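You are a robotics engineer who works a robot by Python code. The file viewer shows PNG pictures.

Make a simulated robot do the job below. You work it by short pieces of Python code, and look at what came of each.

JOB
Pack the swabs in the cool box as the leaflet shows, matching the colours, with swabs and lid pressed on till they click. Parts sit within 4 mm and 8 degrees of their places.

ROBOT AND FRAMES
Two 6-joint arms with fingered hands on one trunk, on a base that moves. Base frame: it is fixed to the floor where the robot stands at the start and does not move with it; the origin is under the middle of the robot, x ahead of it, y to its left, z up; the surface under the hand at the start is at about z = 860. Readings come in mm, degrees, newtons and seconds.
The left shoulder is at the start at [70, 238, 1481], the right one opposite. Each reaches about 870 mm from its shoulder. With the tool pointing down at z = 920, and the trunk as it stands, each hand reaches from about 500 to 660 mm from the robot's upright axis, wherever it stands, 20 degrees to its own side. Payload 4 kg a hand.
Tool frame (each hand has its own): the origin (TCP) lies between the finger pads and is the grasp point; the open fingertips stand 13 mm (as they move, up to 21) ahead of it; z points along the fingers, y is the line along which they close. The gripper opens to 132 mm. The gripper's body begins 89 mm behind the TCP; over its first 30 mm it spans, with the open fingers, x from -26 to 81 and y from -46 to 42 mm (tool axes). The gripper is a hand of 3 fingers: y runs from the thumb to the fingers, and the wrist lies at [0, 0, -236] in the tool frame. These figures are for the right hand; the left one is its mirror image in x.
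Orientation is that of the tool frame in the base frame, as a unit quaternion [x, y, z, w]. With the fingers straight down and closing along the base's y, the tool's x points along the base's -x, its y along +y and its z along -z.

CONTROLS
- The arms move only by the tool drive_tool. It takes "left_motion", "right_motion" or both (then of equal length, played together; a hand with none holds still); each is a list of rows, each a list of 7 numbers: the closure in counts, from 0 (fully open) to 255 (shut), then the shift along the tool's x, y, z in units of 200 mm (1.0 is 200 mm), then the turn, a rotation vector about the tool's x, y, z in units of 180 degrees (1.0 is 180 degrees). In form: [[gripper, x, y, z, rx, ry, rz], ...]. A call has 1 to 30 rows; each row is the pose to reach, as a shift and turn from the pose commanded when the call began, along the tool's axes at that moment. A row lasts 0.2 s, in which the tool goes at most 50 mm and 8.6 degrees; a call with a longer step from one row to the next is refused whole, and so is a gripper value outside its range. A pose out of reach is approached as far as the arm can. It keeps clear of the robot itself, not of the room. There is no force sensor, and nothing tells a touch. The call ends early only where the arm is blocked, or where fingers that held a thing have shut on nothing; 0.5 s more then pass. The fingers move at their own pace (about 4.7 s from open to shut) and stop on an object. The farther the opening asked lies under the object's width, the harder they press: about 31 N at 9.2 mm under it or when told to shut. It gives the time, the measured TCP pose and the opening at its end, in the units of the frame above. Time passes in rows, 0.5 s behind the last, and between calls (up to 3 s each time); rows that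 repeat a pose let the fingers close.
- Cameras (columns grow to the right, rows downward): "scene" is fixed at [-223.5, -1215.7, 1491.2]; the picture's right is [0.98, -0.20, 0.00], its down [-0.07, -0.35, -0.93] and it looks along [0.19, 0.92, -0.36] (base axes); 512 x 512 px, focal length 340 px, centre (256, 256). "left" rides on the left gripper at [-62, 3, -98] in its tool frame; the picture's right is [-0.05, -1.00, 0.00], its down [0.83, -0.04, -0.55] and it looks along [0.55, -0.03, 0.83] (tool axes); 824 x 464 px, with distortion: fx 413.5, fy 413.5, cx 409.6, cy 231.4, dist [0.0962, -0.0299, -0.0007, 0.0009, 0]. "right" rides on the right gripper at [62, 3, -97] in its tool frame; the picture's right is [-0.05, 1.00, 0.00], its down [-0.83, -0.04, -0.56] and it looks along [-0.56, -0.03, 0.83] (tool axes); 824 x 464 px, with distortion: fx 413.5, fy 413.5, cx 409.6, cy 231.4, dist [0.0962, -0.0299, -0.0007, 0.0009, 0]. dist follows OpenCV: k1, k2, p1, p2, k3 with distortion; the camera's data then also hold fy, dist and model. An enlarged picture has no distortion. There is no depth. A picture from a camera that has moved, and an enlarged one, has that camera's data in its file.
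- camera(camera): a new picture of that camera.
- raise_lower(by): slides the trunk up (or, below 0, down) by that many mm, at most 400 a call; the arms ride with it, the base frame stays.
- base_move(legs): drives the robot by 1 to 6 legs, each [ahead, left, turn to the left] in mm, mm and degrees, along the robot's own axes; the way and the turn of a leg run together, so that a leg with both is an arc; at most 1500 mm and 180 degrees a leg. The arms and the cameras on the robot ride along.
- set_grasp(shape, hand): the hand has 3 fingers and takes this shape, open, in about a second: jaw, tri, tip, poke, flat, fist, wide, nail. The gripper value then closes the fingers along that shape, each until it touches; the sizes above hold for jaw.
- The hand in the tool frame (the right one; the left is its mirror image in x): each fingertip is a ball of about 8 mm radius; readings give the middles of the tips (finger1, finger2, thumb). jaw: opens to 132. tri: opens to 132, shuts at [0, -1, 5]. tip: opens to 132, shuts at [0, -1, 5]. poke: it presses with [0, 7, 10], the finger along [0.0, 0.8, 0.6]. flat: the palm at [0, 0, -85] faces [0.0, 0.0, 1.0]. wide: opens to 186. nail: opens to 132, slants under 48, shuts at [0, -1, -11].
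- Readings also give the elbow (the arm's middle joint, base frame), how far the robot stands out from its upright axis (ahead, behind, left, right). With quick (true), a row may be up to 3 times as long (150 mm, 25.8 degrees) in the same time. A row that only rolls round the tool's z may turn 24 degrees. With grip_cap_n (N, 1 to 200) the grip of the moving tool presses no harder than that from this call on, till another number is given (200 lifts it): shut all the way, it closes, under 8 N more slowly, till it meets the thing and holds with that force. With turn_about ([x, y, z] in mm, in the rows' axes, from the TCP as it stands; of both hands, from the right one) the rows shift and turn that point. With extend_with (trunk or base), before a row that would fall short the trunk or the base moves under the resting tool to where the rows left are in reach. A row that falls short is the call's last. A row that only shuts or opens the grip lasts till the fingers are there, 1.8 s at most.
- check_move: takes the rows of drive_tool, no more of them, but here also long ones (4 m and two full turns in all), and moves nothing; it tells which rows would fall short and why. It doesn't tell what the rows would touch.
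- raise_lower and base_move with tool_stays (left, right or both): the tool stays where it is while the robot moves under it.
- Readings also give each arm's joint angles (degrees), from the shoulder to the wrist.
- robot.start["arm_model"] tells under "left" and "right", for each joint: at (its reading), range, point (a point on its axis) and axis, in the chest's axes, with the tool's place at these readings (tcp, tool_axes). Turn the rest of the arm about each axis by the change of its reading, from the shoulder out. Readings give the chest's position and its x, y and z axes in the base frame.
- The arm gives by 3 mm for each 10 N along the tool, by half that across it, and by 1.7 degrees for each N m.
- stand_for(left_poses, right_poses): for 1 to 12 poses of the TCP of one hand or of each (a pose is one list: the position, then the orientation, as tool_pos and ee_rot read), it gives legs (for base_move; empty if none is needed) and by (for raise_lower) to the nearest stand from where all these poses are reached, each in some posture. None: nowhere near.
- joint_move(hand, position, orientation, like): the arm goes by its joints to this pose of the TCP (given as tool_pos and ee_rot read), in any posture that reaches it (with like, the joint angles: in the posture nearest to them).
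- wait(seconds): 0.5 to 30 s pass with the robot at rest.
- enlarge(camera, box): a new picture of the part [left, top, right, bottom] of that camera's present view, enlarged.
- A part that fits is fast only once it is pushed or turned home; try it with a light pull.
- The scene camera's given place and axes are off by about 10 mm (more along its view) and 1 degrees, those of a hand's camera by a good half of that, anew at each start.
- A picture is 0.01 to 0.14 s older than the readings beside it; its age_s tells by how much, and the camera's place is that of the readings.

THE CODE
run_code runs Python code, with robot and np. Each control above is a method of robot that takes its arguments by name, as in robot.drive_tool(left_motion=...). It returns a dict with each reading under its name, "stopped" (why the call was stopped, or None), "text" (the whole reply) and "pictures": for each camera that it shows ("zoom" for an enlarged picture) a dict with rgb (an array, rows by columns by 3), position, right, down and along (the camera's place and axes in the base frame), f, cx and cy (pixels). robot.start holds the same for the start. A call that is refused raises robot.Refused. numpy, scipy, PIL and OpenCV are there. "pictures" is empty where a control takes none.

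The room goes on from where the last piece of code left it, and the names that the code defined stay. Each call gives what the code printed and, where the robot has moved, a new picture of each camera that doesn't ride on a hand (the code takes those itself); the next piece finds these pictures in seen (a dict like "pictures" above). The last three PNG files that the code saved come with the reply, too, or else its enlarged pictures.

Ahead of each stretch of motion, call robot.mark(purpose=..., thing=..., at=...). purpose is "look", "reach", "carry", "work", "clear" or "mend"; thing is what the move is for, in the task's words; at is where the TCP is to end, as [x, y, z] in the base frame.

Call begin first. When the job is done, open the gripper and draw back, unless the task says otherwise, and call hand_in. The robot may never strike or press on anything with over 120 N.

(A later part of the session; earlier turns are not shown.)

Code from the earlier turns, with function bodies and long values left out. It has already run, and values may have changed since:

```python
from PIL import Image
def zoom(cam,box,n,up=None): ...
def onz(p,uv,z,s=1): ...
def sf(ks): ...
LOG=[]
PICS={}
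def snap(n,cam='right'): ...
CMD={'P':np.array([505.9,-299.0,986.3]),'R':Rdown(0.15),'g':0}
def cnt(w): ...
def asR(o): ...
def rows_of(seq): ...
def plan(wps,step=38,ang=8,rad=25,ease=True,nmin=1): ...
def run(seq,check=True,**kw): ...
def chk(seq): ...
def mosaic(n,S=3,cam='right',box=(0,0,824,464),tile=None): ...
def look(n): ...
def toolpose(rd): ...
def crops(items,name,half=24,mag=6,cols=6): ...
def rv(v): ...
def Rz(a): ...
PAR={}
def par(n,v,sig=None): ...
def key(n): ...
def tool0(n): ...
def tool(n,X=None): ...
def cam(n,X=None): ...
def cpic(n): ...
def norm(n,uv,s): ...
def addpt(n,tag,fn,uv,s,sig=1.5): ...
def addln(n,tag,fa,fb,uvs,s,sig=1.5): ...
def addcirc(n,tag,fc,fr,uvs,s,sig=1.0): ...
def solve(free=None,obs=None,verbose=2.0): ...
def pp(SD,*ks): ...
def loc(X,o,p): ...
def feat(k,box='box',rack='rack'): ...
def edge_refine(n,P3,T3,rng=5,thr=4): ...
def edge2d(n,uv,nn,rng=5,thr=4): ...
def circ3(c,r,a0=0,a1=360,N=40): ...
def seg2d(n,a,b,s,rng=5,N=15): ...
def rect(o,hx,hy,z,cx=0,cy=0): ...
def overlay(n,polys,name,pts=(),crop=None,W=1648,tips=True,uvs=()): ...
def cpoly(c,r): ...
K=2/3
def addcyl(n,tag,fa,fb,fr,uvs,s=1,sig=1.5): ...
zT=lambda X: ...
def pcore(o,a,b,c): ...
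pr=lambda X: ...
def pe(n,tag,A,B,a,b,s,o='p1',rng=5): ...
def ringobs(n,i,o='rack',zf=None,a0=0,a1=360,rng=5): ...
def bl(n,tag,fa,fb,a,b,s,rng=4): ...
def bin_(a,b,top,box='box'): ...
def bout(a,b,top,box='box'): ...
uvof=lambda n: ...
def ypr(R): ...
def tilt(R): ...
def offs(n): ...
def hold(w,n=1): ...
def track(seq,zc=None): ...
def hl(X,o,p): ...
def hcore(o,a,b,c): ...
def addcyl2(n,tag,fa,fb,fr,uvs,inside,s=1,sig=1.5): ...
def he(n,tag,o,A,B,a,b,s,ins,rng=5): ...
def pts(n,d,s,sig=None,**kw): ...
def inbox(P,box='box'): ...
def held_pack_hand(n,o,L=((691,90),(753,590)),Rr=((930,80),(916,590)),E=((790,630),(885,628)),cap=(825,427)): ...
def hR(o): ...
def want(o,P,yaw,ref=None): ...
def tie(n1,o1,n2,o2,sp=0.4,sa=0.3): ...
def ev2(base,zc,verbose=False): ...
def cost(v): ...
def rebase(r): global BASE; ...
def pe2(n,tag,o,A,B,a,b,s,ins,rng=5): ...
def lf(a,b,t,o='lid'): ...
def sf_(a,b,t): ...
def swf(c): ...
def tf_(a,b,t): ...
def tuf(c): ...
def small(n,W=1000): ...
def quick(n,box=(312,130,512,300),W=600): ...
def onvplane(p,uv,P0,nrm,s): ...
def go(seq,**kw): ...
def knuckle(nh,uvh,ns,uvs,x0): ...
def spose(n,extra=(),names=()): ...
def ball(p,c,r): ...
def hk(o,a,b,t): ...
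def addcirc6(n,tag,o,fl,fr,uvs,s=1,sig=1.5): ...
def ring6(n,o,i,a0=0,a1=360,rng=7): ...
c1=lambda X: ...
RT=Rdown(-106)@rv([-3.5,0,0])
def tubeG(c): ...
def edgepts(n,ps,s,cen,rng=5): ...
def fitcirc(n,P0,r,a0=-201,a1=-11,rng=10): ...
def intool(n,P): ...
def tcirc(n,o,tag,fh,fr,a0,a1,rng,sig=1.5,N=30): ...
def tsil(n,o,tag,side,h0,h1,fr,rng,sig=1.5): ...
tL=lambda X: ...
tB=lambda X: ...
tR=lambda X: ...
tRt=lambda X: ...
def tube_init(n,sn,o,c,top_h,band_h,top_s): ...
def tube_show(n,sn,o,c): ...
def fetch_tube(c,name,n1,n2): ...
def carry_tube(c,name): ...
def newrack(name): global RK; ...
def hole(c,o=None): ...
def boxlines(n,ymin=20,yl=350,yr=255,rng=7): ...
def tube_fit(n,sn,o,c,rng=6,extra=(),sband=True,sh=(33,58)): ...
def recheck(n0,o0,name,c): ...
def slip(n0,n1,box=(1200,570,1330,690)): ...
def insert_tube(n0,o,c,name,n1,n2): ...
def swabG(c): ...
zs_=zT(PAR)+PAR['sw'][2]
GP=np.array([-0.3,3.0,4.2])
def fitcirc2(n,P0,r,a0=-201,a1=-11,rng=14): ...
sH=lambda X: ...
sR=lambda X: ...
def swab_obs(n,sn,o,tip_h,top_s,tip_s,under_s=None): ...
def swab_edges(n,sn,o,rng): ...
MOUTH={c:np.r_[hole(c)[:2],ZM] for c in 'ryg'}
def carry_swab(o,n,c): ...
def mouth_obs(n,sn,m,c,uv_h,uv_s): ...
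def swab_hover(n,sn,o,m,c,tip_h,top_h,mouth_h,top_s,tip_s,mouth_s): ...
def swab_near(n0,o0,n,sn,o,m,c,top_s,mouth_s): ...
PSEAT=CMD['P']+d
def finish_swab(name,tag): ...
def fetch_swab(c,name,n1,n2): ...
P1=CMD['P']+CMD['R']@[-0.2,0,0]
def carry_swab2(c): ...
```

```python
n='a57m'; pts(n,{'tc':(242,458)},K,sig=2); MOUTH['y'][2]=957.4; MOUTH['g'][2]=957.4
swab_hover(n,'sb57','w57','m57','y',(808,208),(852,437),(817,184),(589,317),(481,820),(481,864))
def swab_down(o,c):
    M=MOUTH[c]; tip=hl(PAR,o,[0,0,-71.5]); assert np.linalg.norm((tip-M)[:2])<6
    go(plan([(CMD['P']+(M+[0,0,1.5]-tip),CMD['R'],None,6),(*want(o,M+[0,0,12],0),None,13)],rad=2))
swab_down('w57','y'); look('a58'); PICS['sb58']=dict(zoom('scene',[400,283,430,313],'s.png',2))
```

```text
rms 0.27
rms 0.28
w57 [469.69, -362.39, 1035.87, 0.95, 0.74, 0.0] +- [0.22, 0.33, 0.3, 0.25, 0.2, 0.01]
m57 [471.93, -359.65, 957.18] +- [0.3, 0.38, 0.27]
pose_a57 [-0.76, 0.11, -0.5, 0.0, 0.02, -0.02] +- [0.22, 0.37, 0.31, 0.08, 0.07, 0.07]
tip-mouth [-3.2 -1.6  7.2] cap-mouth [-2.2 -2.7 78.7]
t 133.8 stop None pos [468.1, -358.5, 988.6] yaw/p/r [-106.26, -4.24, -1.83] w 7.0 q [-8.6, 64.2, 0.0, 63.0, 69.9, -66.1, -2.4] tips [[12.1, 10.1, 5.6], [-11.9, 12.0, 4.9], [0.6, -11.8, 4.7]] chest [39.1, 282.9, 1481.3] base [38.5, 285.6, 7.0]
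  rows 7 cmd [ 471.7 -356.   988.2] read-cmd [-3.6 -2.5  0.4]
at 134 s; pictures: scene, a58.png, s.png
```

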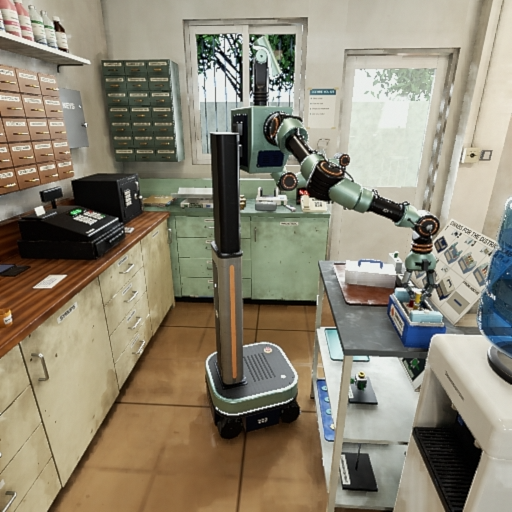

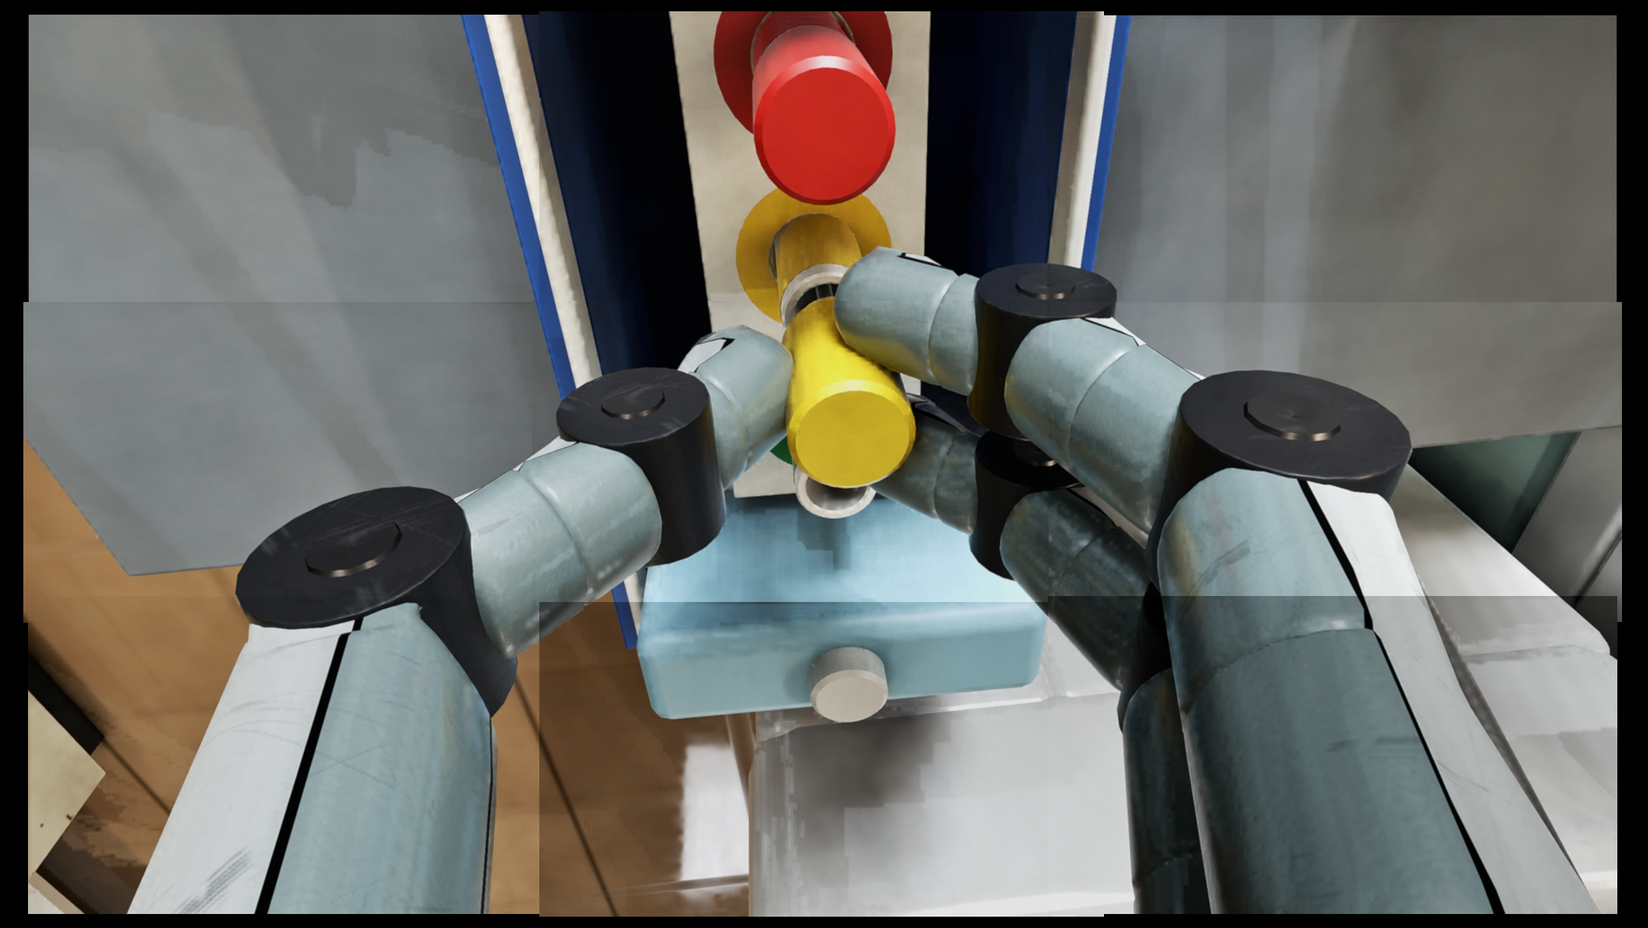

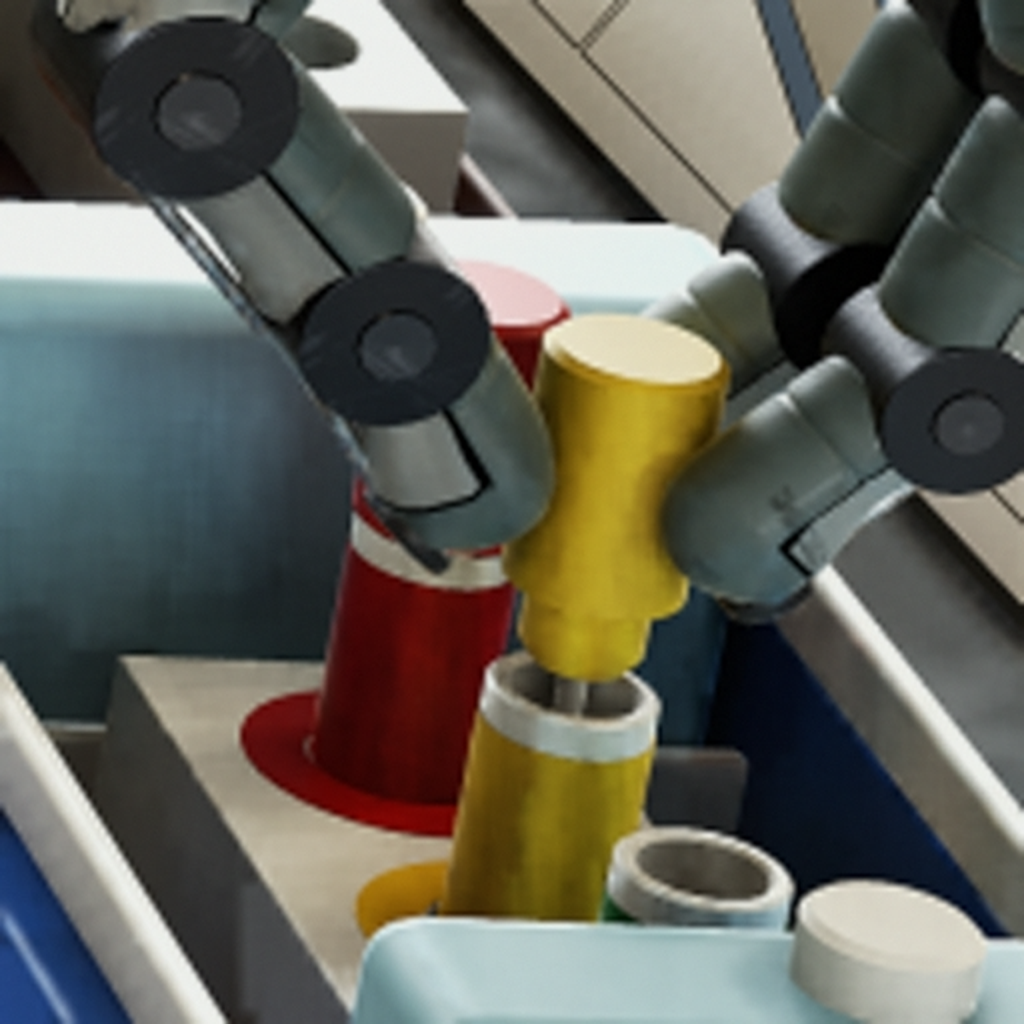

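```python
n='a58m'; pts(n,{'tc':(130,576),'sh--':(624,648)},K,sig=2); addpt(n,'cap1',c1,(849,696),K,2)
swab_near('a57m','w57',n,'sb58','w58','m58','y',(636,350),(571,688))
def press_swab(o,c,name,n0,tag,box):
    global PSEAT
    d=MOUTH[c]-PAR[o][:3]; assert np.linalg.norm(d[:2])<1.0; PSEAT=CMD['P']+d
    robot.mark(purpose='work',thing=name,at=(PSEAT+offs(n0)[0]).tolist())
    run(plan([(PSEAT+[0,0,10],CMD['R'],None,3),(PSEAT+[0,0,-5.5],CMD['R'],None,3)],rad=0.5,ease=False)); snap('a'+tag); a=zoom('scene',box,'s.png',1)
    dz=offs('a'+tag)[0][2]-offs(n0)[0][2]; print('give',dz); assert dz<7
    run(plan([(PSEAT+[0,0,5],CMD['R'],None,4)],ease=False)); look('a'+tag+'b'); small('a'+tag+'b',824); b=zoom('scene',box,'s.png',1)
    Image.fromarray(np.hstack([a['rgb'],b['rgb']]).astype(np.uint8)).resize((1536,768),Image.LANCZOS).save('s.png'); import os; os.remove('a'+tag+'.png')
press_swab('w58','y','yellow swab',n,'59',[400,283,430,313])
```

```text
rms 0.35
rms 0.33
rms 0.33
w58 [471.49, -360.42, 969.21, 0.18, -0.17, -0.0] +- [0.21, 0.31, 0.19, 0.46, 0.43, 0.01]
m58 [471.56, -360.44, 957.2] +- [0.26, 0.27, 0.22]
pose_a58 [-0.01, 0.21, -0.26, -0.01, 0.03, 0.02] +- [0.14, 0.27, 0.16, 0.08, 0.07, 0.07]
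plug end-mouth [-0.  0.  3.]
t 135.2 stop None pos [469.0, -356.9, 976.1] yaw/p/r [-106.11, -4.36, -2.17] w 7.4 q [-6.1, 61.4, 0.0, 60.5, 66.9, -66.1, -4.1] tips [[12.1, 10.1, 5.6], [-11.9, 12.0, 4.9], [0.2, -10.5, 4.5]] chest [40.2, 283.9, 1482.3] base [38.5, 285.6, 6.9]
  rows 6 cmd [ 471.8 -356.   970.6] read-cmd [-2.8 -0.9  5.5]
give 6.124100095732729
t 136.2 stop None pos [469.3, -356.9, 982.8] yaw/p/r [-106.01, -4.13, -2.05] w 7.5 q [-7.7, 63.0, 0.0, 62.3, 68.5, -66.2, -2.8] tips [[12.1, 10.1, 5.6], [-11.9, 12.0, 4.9], [-0.6, -12.6, 3.5]] chest [39.3, 283.3, 1480.3] base [38.5, 285.6, 7.0]
  rows 3 cmd [ 471.8 -356.   981.1] read-cmd [-2.5 -0.9  1.7]
at 136 s; pictures: scene, o1.png, a59b.png, s.png
```

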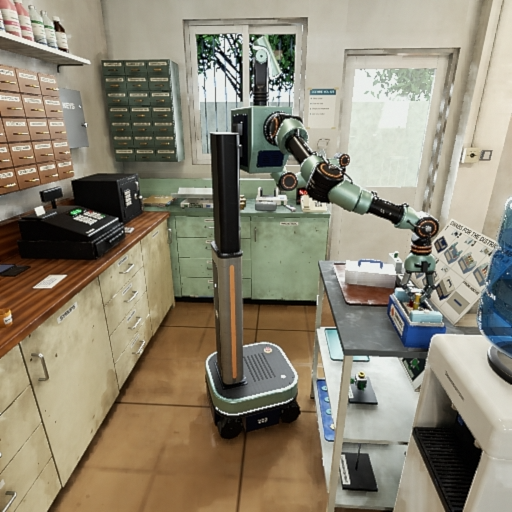

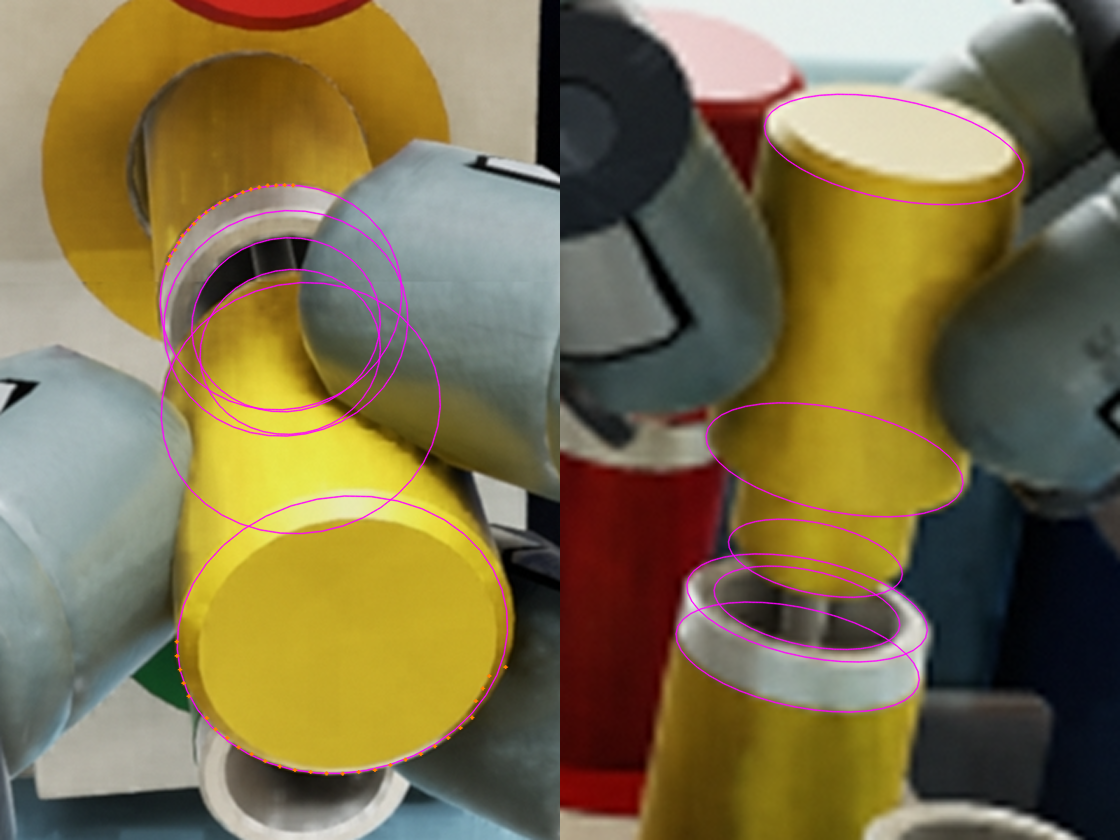

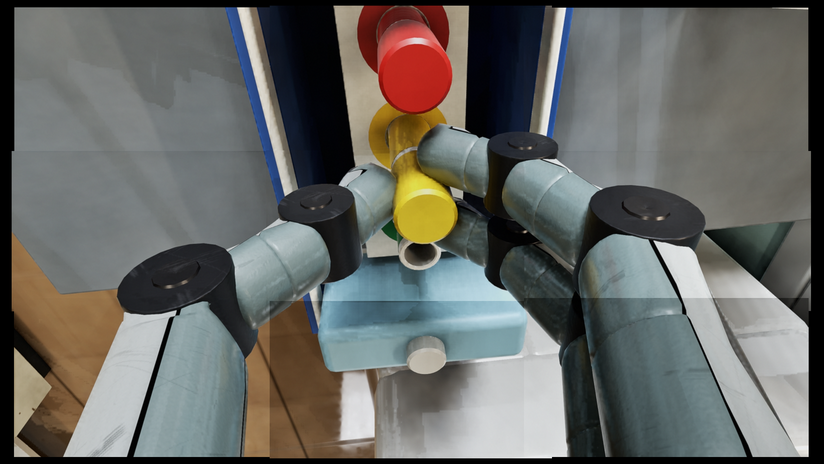

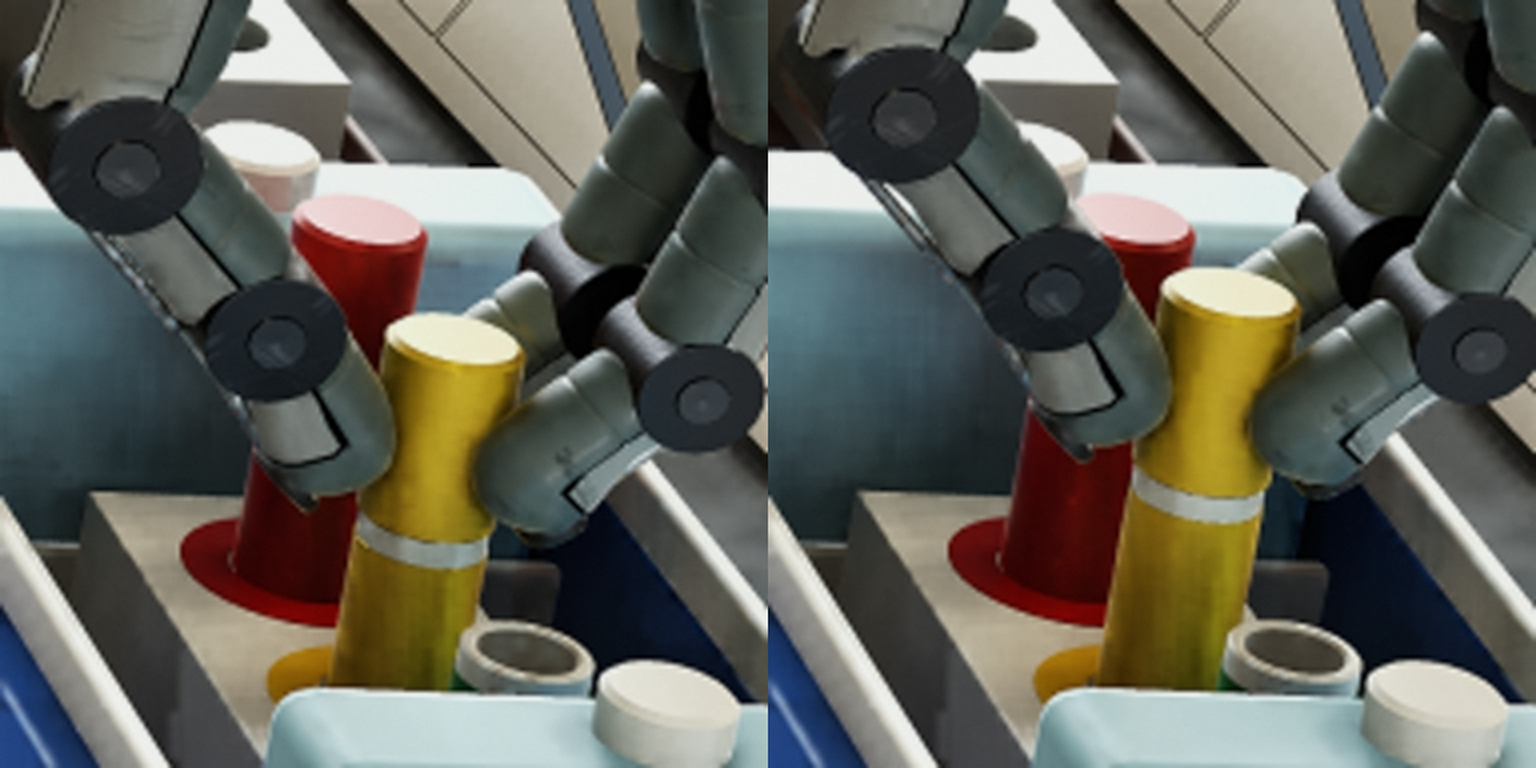

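```python
finish_swab('yellow swab','60')
def fetch_swab(c,name,n1,n2):
    G=swabG(c); robot.mark(purpose='reach',thing=name,at=G.tolist()); OS=np.array([-2.0,-1.8,0])
    seq=plan([(CMD['P']+[0,0,40],RT,34,20),(G-OS+[-10,-20,52],RT,34,46),(G-OS+[0,0,28],RT,34,20)],rad=14)
    go(seq); look(n1); small(n1,824)
    Pc,rr,e,m=fitcirc2(n1+'m',np.r_[PAR['sw'+c],zs_-1],8.4,rng=16); print(Pc,rr,e,m); assert e<0.15 and m>30 and abs(rr-8.4)<0.5
    o,_=offs(n1); G=Pc-[0,0,10]-RT@GP
    go(plan([(G-o+[0,0,15],RT,30,12),(G-o,RT,28,8)],rad=4)); look(n2); small(n2,824)
    Pc,rr,e,m=fitcirc2(n2+'m',Pc,8.4,rng=18); d=intool(n2+'m',Pc-[0,0,10]); d[0]+=8.4-rr; print(Pc,rr,e,m,d); assert e<0.15 and m>30 and abs(rr-8.4)<0.5
    sh=(d-GP-[0.3,0,0])*0.7; sh[2]=0; assert np.linalg.norm(sh)<3
    P1=CMD['P']+CMD['R']@sh
    run([(P1,CMD['R'],cnt(21)),(P1,CMD['R'],cnt(0))],grip_cap_n=12)
fetch_swab('g','green swab','a61','a62'); look('a63'); small('a63',824); PICS['sb63']=dict(zoom('scene',[388,280,443,335],'s.png',1))
```

```text
t 137.1 stop None pos [469.4, -358.3, 974.8] yaw/p/r [-106.11, -4.13, -2.06] w 7.5 q [-6.4, 61.7, 0.0, 60.9, 67.3, -66.2, -3.8] tips [[12.1, 10.1, 5.6], [-11.9, 12.0, 4.9], [-0.6, -12.6, 3.5]] chest [39.4, 283.0, 1480.3] base [38.5, 285.6, 7.0]
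  rows 2 cmd [ 471.8 -356.   974.1] read-cmd [-2.4 -2.3  0.7]
t 138.3 stop None pos [468.6, -357.9, 974.8] yaw/p/r [-106.1, -4.15, -1.9] w 27.5 q [-6.2, 61.6, 0.0, 60.6, 67.2, -66.3, -4.0] tips [[12.1, 21.3, 5.4], [-12.0, 21.4, 5.5], [-0.4, -22.7, 4.0]] chest [39.6, 283.0, 1480.3] base [38.5, 285.6, 7.0]
  rows 1 cmd [ 471.8 -356.   974.1] read-cmd [-3.2 -1.9  0.7]
t 141.6 stop None pos [660.3, 63.9, 986.9] yaw/p/r [-106.12, -3.23, -0.87] w 33.0 q [30.9, 6.2, 0.0, 64.8, 4.2, -92.6, 20.3] tips [[12.6, 24.5, 5.4], [-11.9, 24.9, 5.6], [0.5, -26.4, 4.2]] chest [42.1, 285.6, 1481.5] base [38.5, 285.6, 7.0]
  rows 14 cmd [661.8  65.1 985.4] read-cmd [-1.5 -1.2  1.5]
[663.8  62.8 963.4] 8.45 0.03 40
t 143.2 stop None pos [661.2, 63.0, 957.0] yaw/p/r [-106.12, -3.23, -0.87] w 28.4 q [31.4, 5.8, 0.0, 58.5, 3.9, -86.8, 20.0] tips [[11.8, 22.1, 5.3], [-11.7, 21.7, 4.8], [0.1, -23.1, 3.7]] chest [42.1, 285.7, 1481.5] base [38.5, 285.6, 7.0]
  rows 5 cmd [663.   65.7 955.7] read-cmd [-1.8 -2.7  1.3]
[664.2  62.3 963.4] 8.51 0.02 40 [-0.5  3.5  3.9]
t 145.1 stop None pos [661.3, 63.0, 957.0] yaw/p/r [-106.12, -3.23, -0.87] w 9.2 q [31.4, 5.8, 0.0, 58.6, 3.9, -86.8, 20.0] tips [[11.3, 12.4, 5.3], [-12.2, 11.5, 5.0], [-0.6, -11.9, 3.7]] chest [42.2, 285.6, 1481.5] base [38.5, 285.6, 7.0]
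  rows 2 cmd [663.2  65.3 955.7] read-cmd [-1.9 -2.3  1.3]
at 145 s; pictures: scene, a62.png, a63.png, s.png
```

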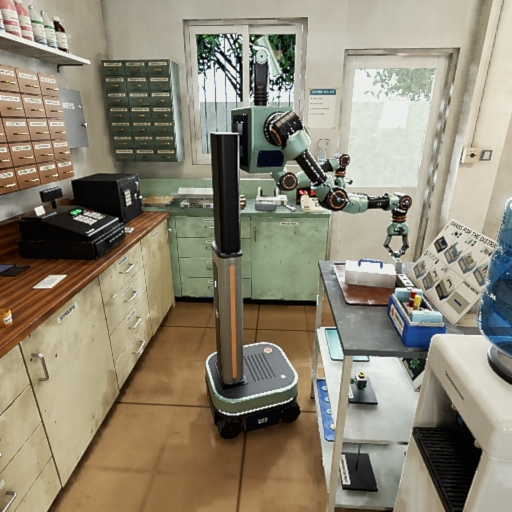

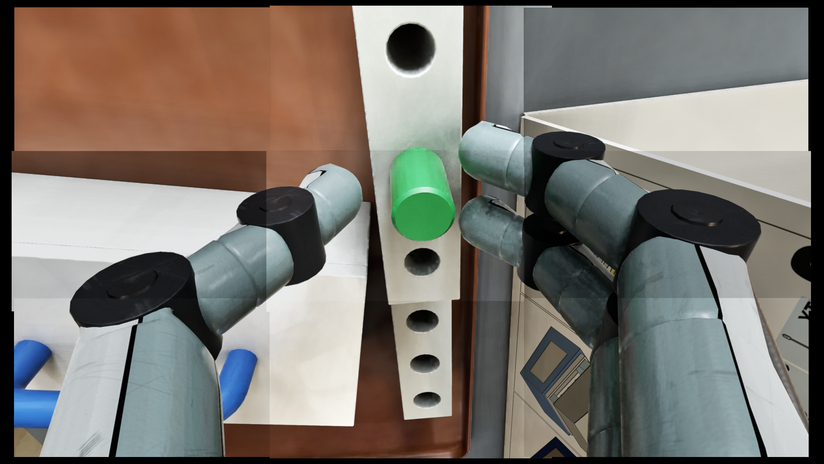

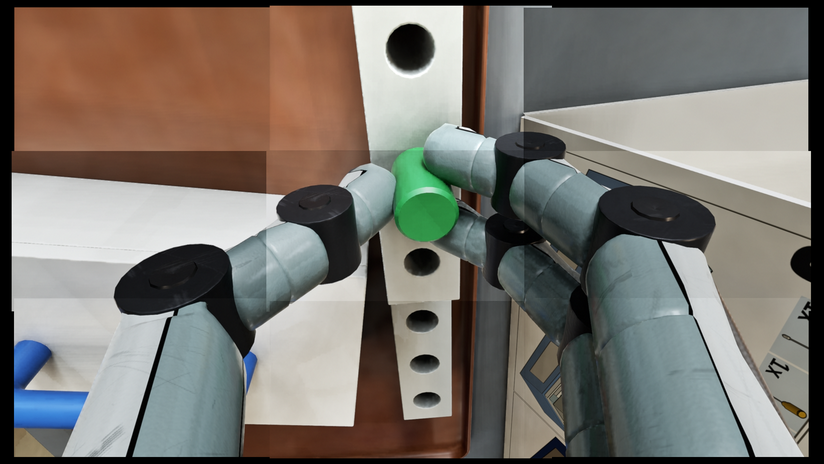

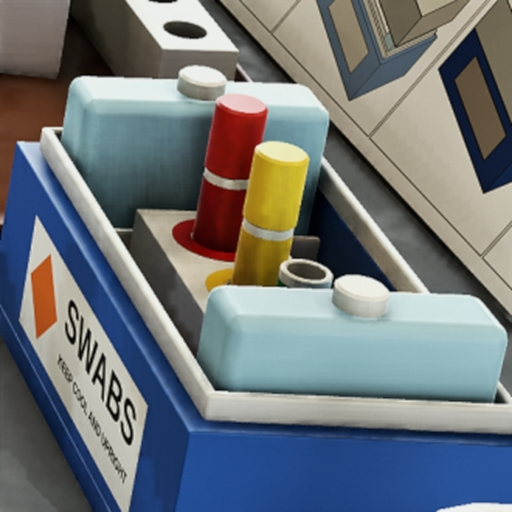

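```python
robot.mark(purpose='carry',thing='green swab',at=(hole('g')+[-3,1,49]).tolist())
MOUTH['g']=onz(cpic('sb58'),(702,864),957.2,2); print(MOUTH['g'],hole('g'))
carry_swab2('g'); look('a64'); PICS['sb64']=dict(zoom('scene',[395,261,450,316],'s.png',2))
```

```text
[ 462.1 -394.2  957.2] [ 460.6 -396.6  928.6]
t 150.5 stop None pos [457.4, -394.0, 1055.5] yaw/p/r [-106.12, -3.23, -0.87] w 9.2 q [-19.8, 79.3, 0.0, 63.5, 90.0, -64.1, -5.5] tips [[11.3, 12.4, 5.3], [-12.2, 11.5, 5.0], [-0.6, -11.9, 3.7]] chest [40.3, 283.2, 1480.9] base [38.5, 285.6, 7.0]
  rows 21 cmd [ 461.3 -391.2 1054.3] read-cmd [-3.9 -2.8  1.2]
at 151 s; pictures: scene, a64.png, s.png
```

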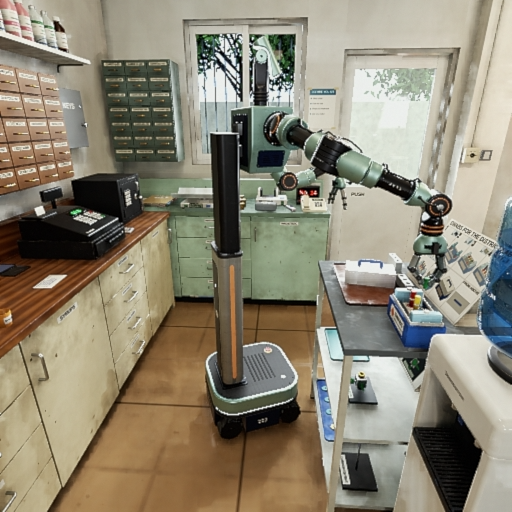

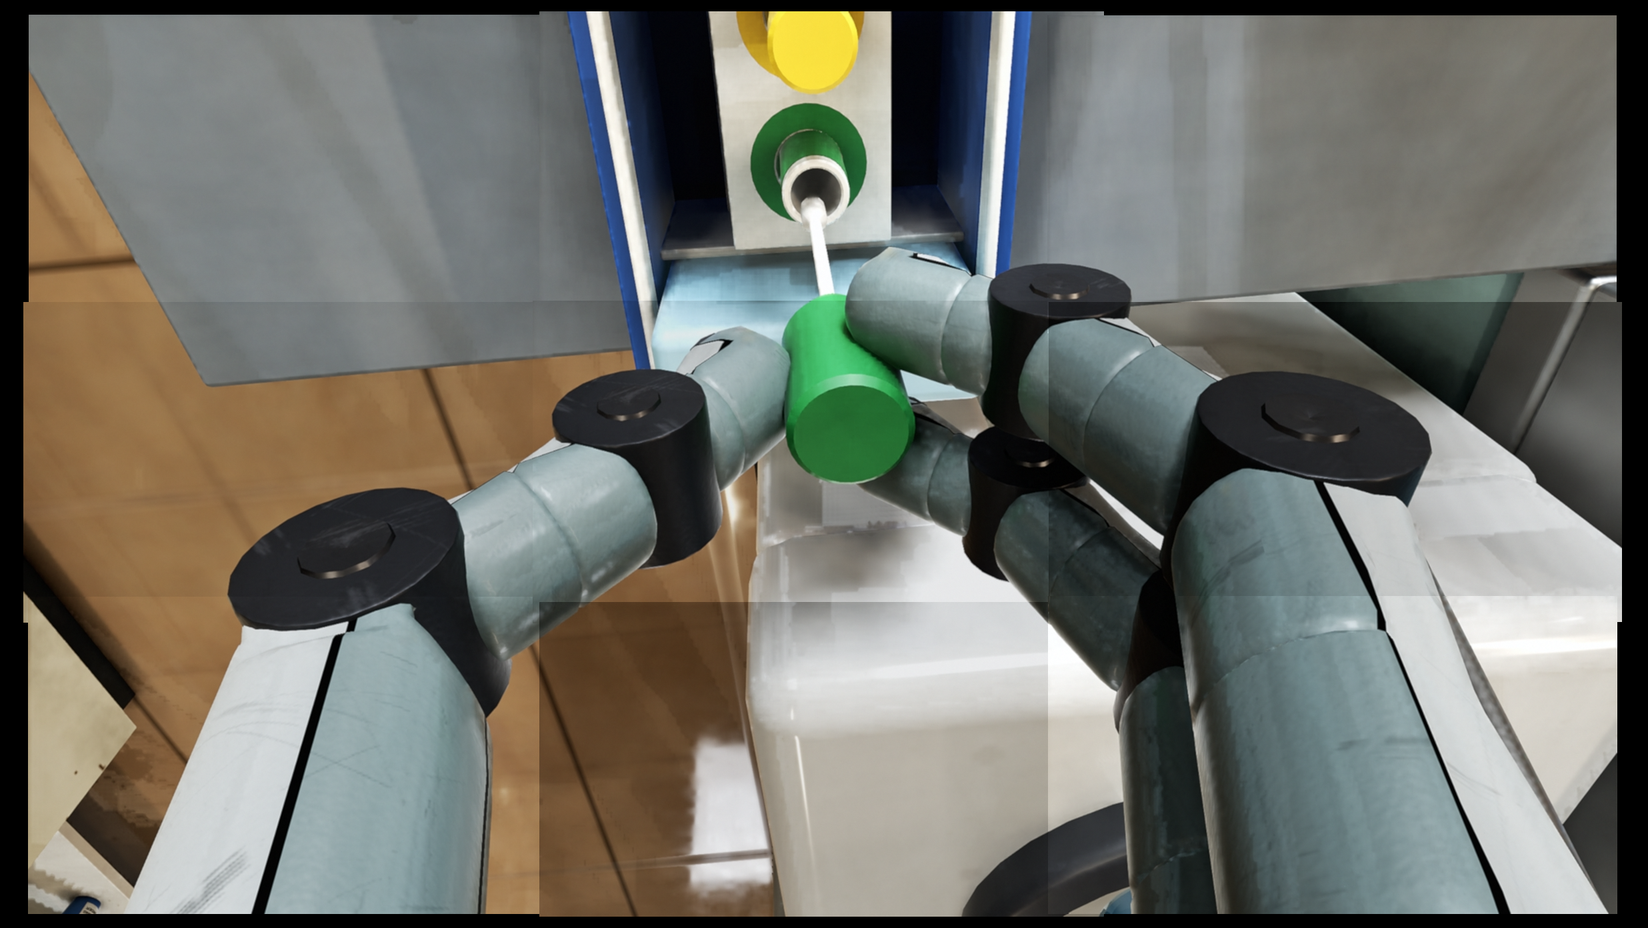

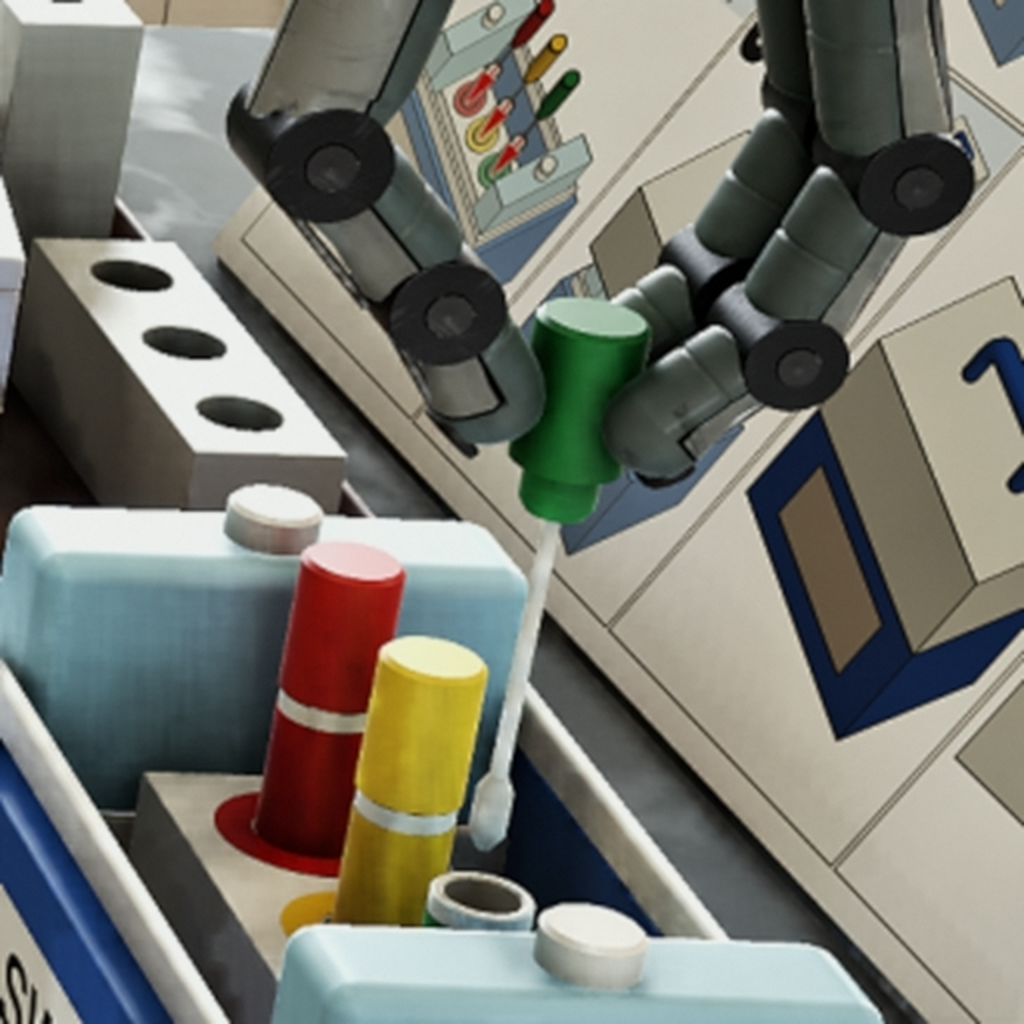

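```python
n='a64m'; pts(n,{'tc':(206,386),'dR-':(662,256),'dR+':(963,238)},K,sig=2)
swab_hover(n,'sb64','w64','m64','g',(813,209),(851,432),(816,192),(593,318),(488,835),(482,894))
swab_down('w64','g'); look('a65'); PICS['sb65']=dict(zoom('scene',[404,288,434,318],'s.png',2))
```

```text
rms 0.29
rms 0.3
w64 [460.96, -394.49, 1037.39, 0.25, 0.2, 0.0] +- [0.2, 0.28, 0.27, 0.24, 0.2, 0.01]
m64 [462.03, -394.08, 957.13] +- [0.28, 0.33, 0.25]
pose_a64 [0.47, 0.41, -0.39, 0.03, -0.02, -0.03] +- [0.19, 0.31, 0.3, 0.08, 0.07, 0.07]
tip-mouth [-1.3 -0.1  8.8] cap-mouth [-1.1 -0.4 80.3]
t 152.3 stop None pos [458.1, -392.9, 985.7] yaw/p/r [-105.98, -3.51, -1.23] w 9.2 q [-3.1, 63.1, 0.0, 52.7, 70.4, -67.7, -12.0] tips [[11.3, 12.4, 5.3], [-12.2, 11.5, 5.0], [-0.6, -11.9, 3.7]] chest [40.5, 283.3, 1480.9] base [38.5, 285.6, 7.0]
  rows 7 cmd [ 462.3 -390.7  986. ] read-cmd [-4.2 -2.2 -0.3]
at 152 s; pictures: scene, a65.png, s.png
```

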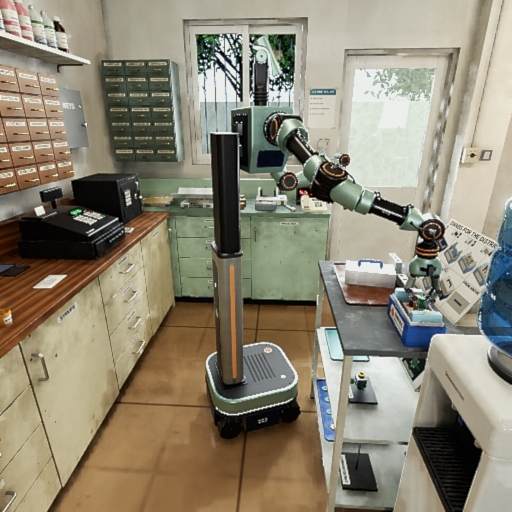

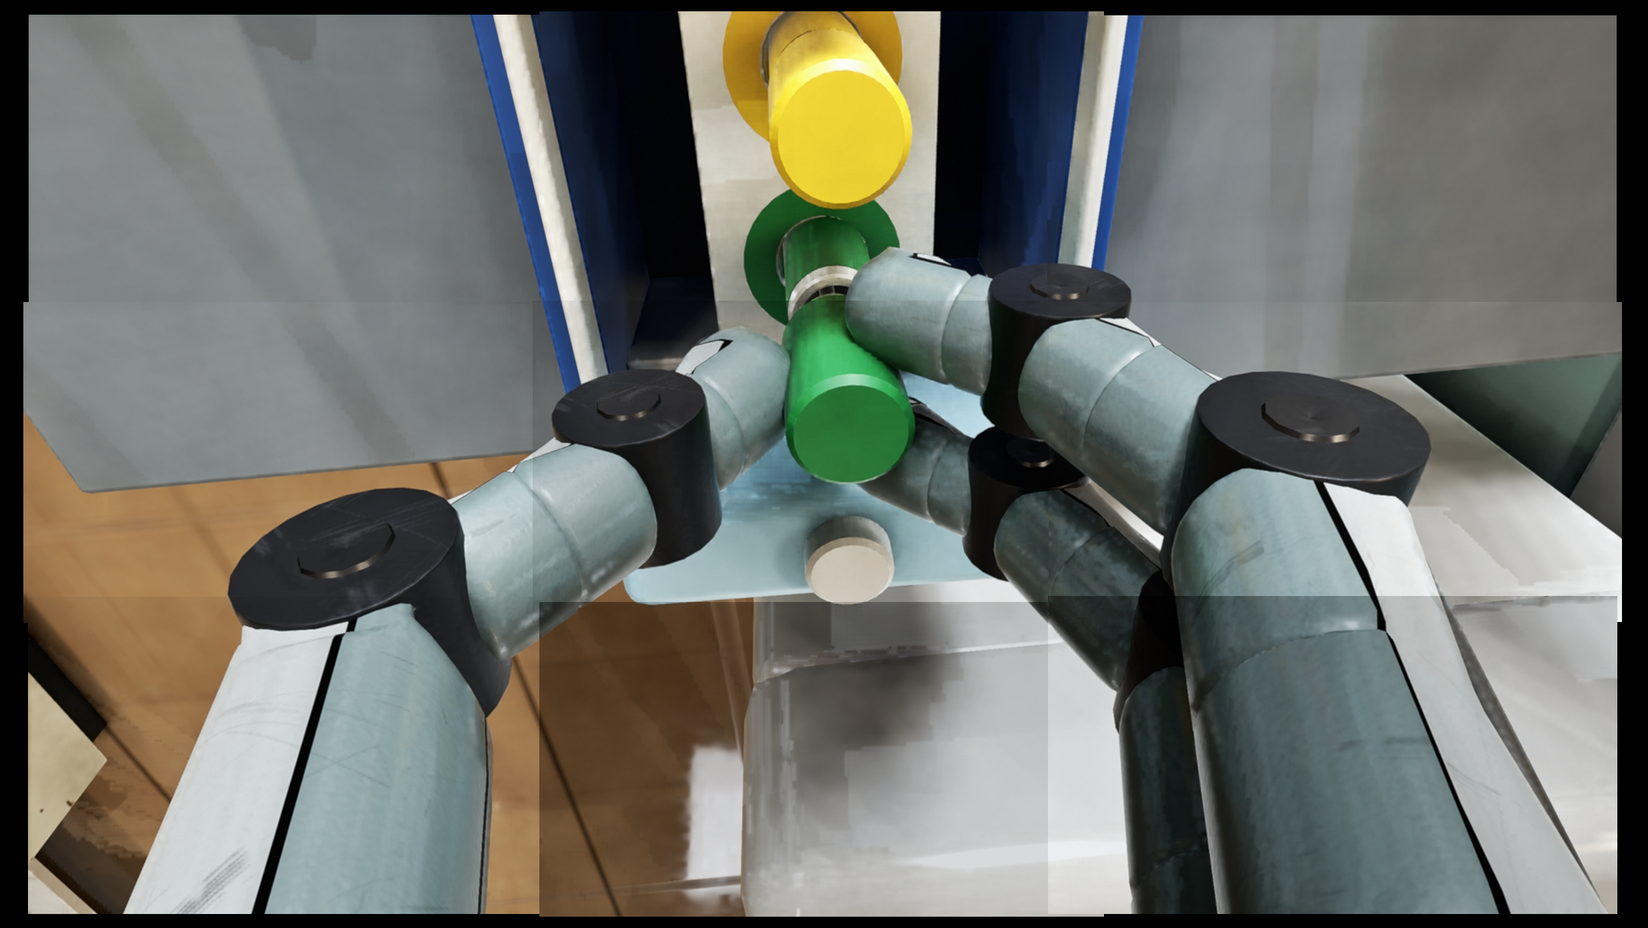

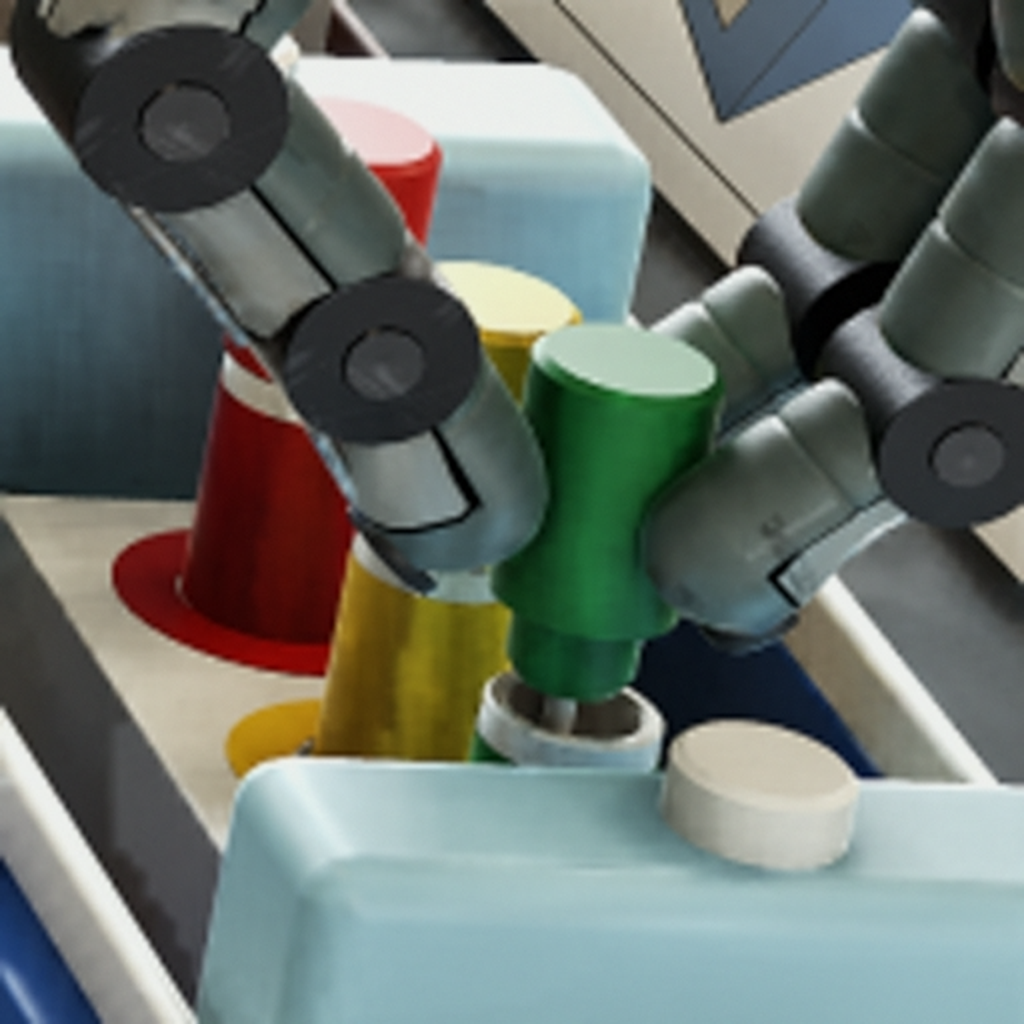

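```python
n='a65m'; pts(n,{'tc':(85,492)},K,sig=2); addpt(n,'cap1',c1,(850,573),K,2)
swab_near('a64m','w64',n,'sb65','w65','m65','g',(626,360),(573,706))
d=MOUTH['g']-PAR['w65'][:3]; assert np.linalg.norm(d[:2])<1.6; PSEAT=CMD['P']+d+[0.2,0,0]
robot.mark(purpose='work',thing='green swab',at=(PSEAT+offs(n)[0]).tolist()); box=[404,288,434,318]
run([(PSEAT+[0,0,-d[2]-0.8],CMD['R'],CMD['g'])]+[(PSEAT+[0,0,z_],CMD['R'],CMD['g']) for z_ in (9.5,7,4,1,-2,-5.5)]); snap('a66'); a=zoom('scene',box,'s.png',1)
dz=offs('a66')[0][2]-offs(n)[0][2]; print('give',dz); assert dz<7
run(plan([(PSEAT+[0,0,5],CMD['R'],None,4)],ease=False)); look('a66b'); small('a66b',824); b=zoom('scene',box,'s.png',1)
Image.fromarray(np.hstack([a['rgb'],b['rgb']]).astype(np.uint8)).resize((1536,768),Image.LANCZOS).save('s.png'); import os; os.remove('a66.png')
```

```text
rms 0.4
  big ('a65m', 'top') 3.4
rms 0.36
  big ('a65m', 'top') 3.2
rms 0.36
  big ('a65m', 'top') 3.2
w65 [461.12, -393.44, 968.49, -0.21, -0.04, -0.0] +- [0.21, 0.31, 0.19, 0.46, 0.43, 0.01]
m65 [461.85, -394.42, 957.14] +- [0.25, 0.26, 0.22]
pose_a65 [0.54, 0.67, 0.56, 0.02, 0.02, -0.07] +- [0.13, 0.27, 0.16, 0.08, 0.07, 0.07]
plug end-mouth [-0.7  0.9  2.3]
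t 154.2 stop None pos [459.3, -393.2, 973.3] yaw/p/r [-105.98, -3.58, -1.32] w 9.7 q [1.7, 59.9, 0.0, 47.9, 66.4, -67.8, -15.1] tips [[11.7, 11.3, 4.0], [-11.3, 9.6, 4.9], [-0.6, -11.9, 3.7]] chest [38.8, 285.4, 1480.7] base [38.5, 285.6, 6.9]
  rows 7 cmd [ 463.2 -391.7  969.2] read-cmd [-3.9 -1.5  4.1]
give 3.848845561737676
t 155.9 stop None pos [460.1, -392.4, 979.5] yaw/p/r [-105.98, -3.51, -1.23] w 9.5 q [-0.2, 61.2, 0.0, 50.2, 67.9, -68.2, -13.4] tips [[12.3, 12.3, 3.7], [-11.3, 9.6, 4.9], [-0.6, -11.9, 3.7]] chest [39.8, 282.8, 1480.6] base [38.5, 285.6, 6.9]
  rows 3 cmd [ 463.2 -391.7  979.7] read-cmd [-3.1 -0.7 -0.2]
at 156 s; pictures: scene, o1.png, a66b.png, s.png
```

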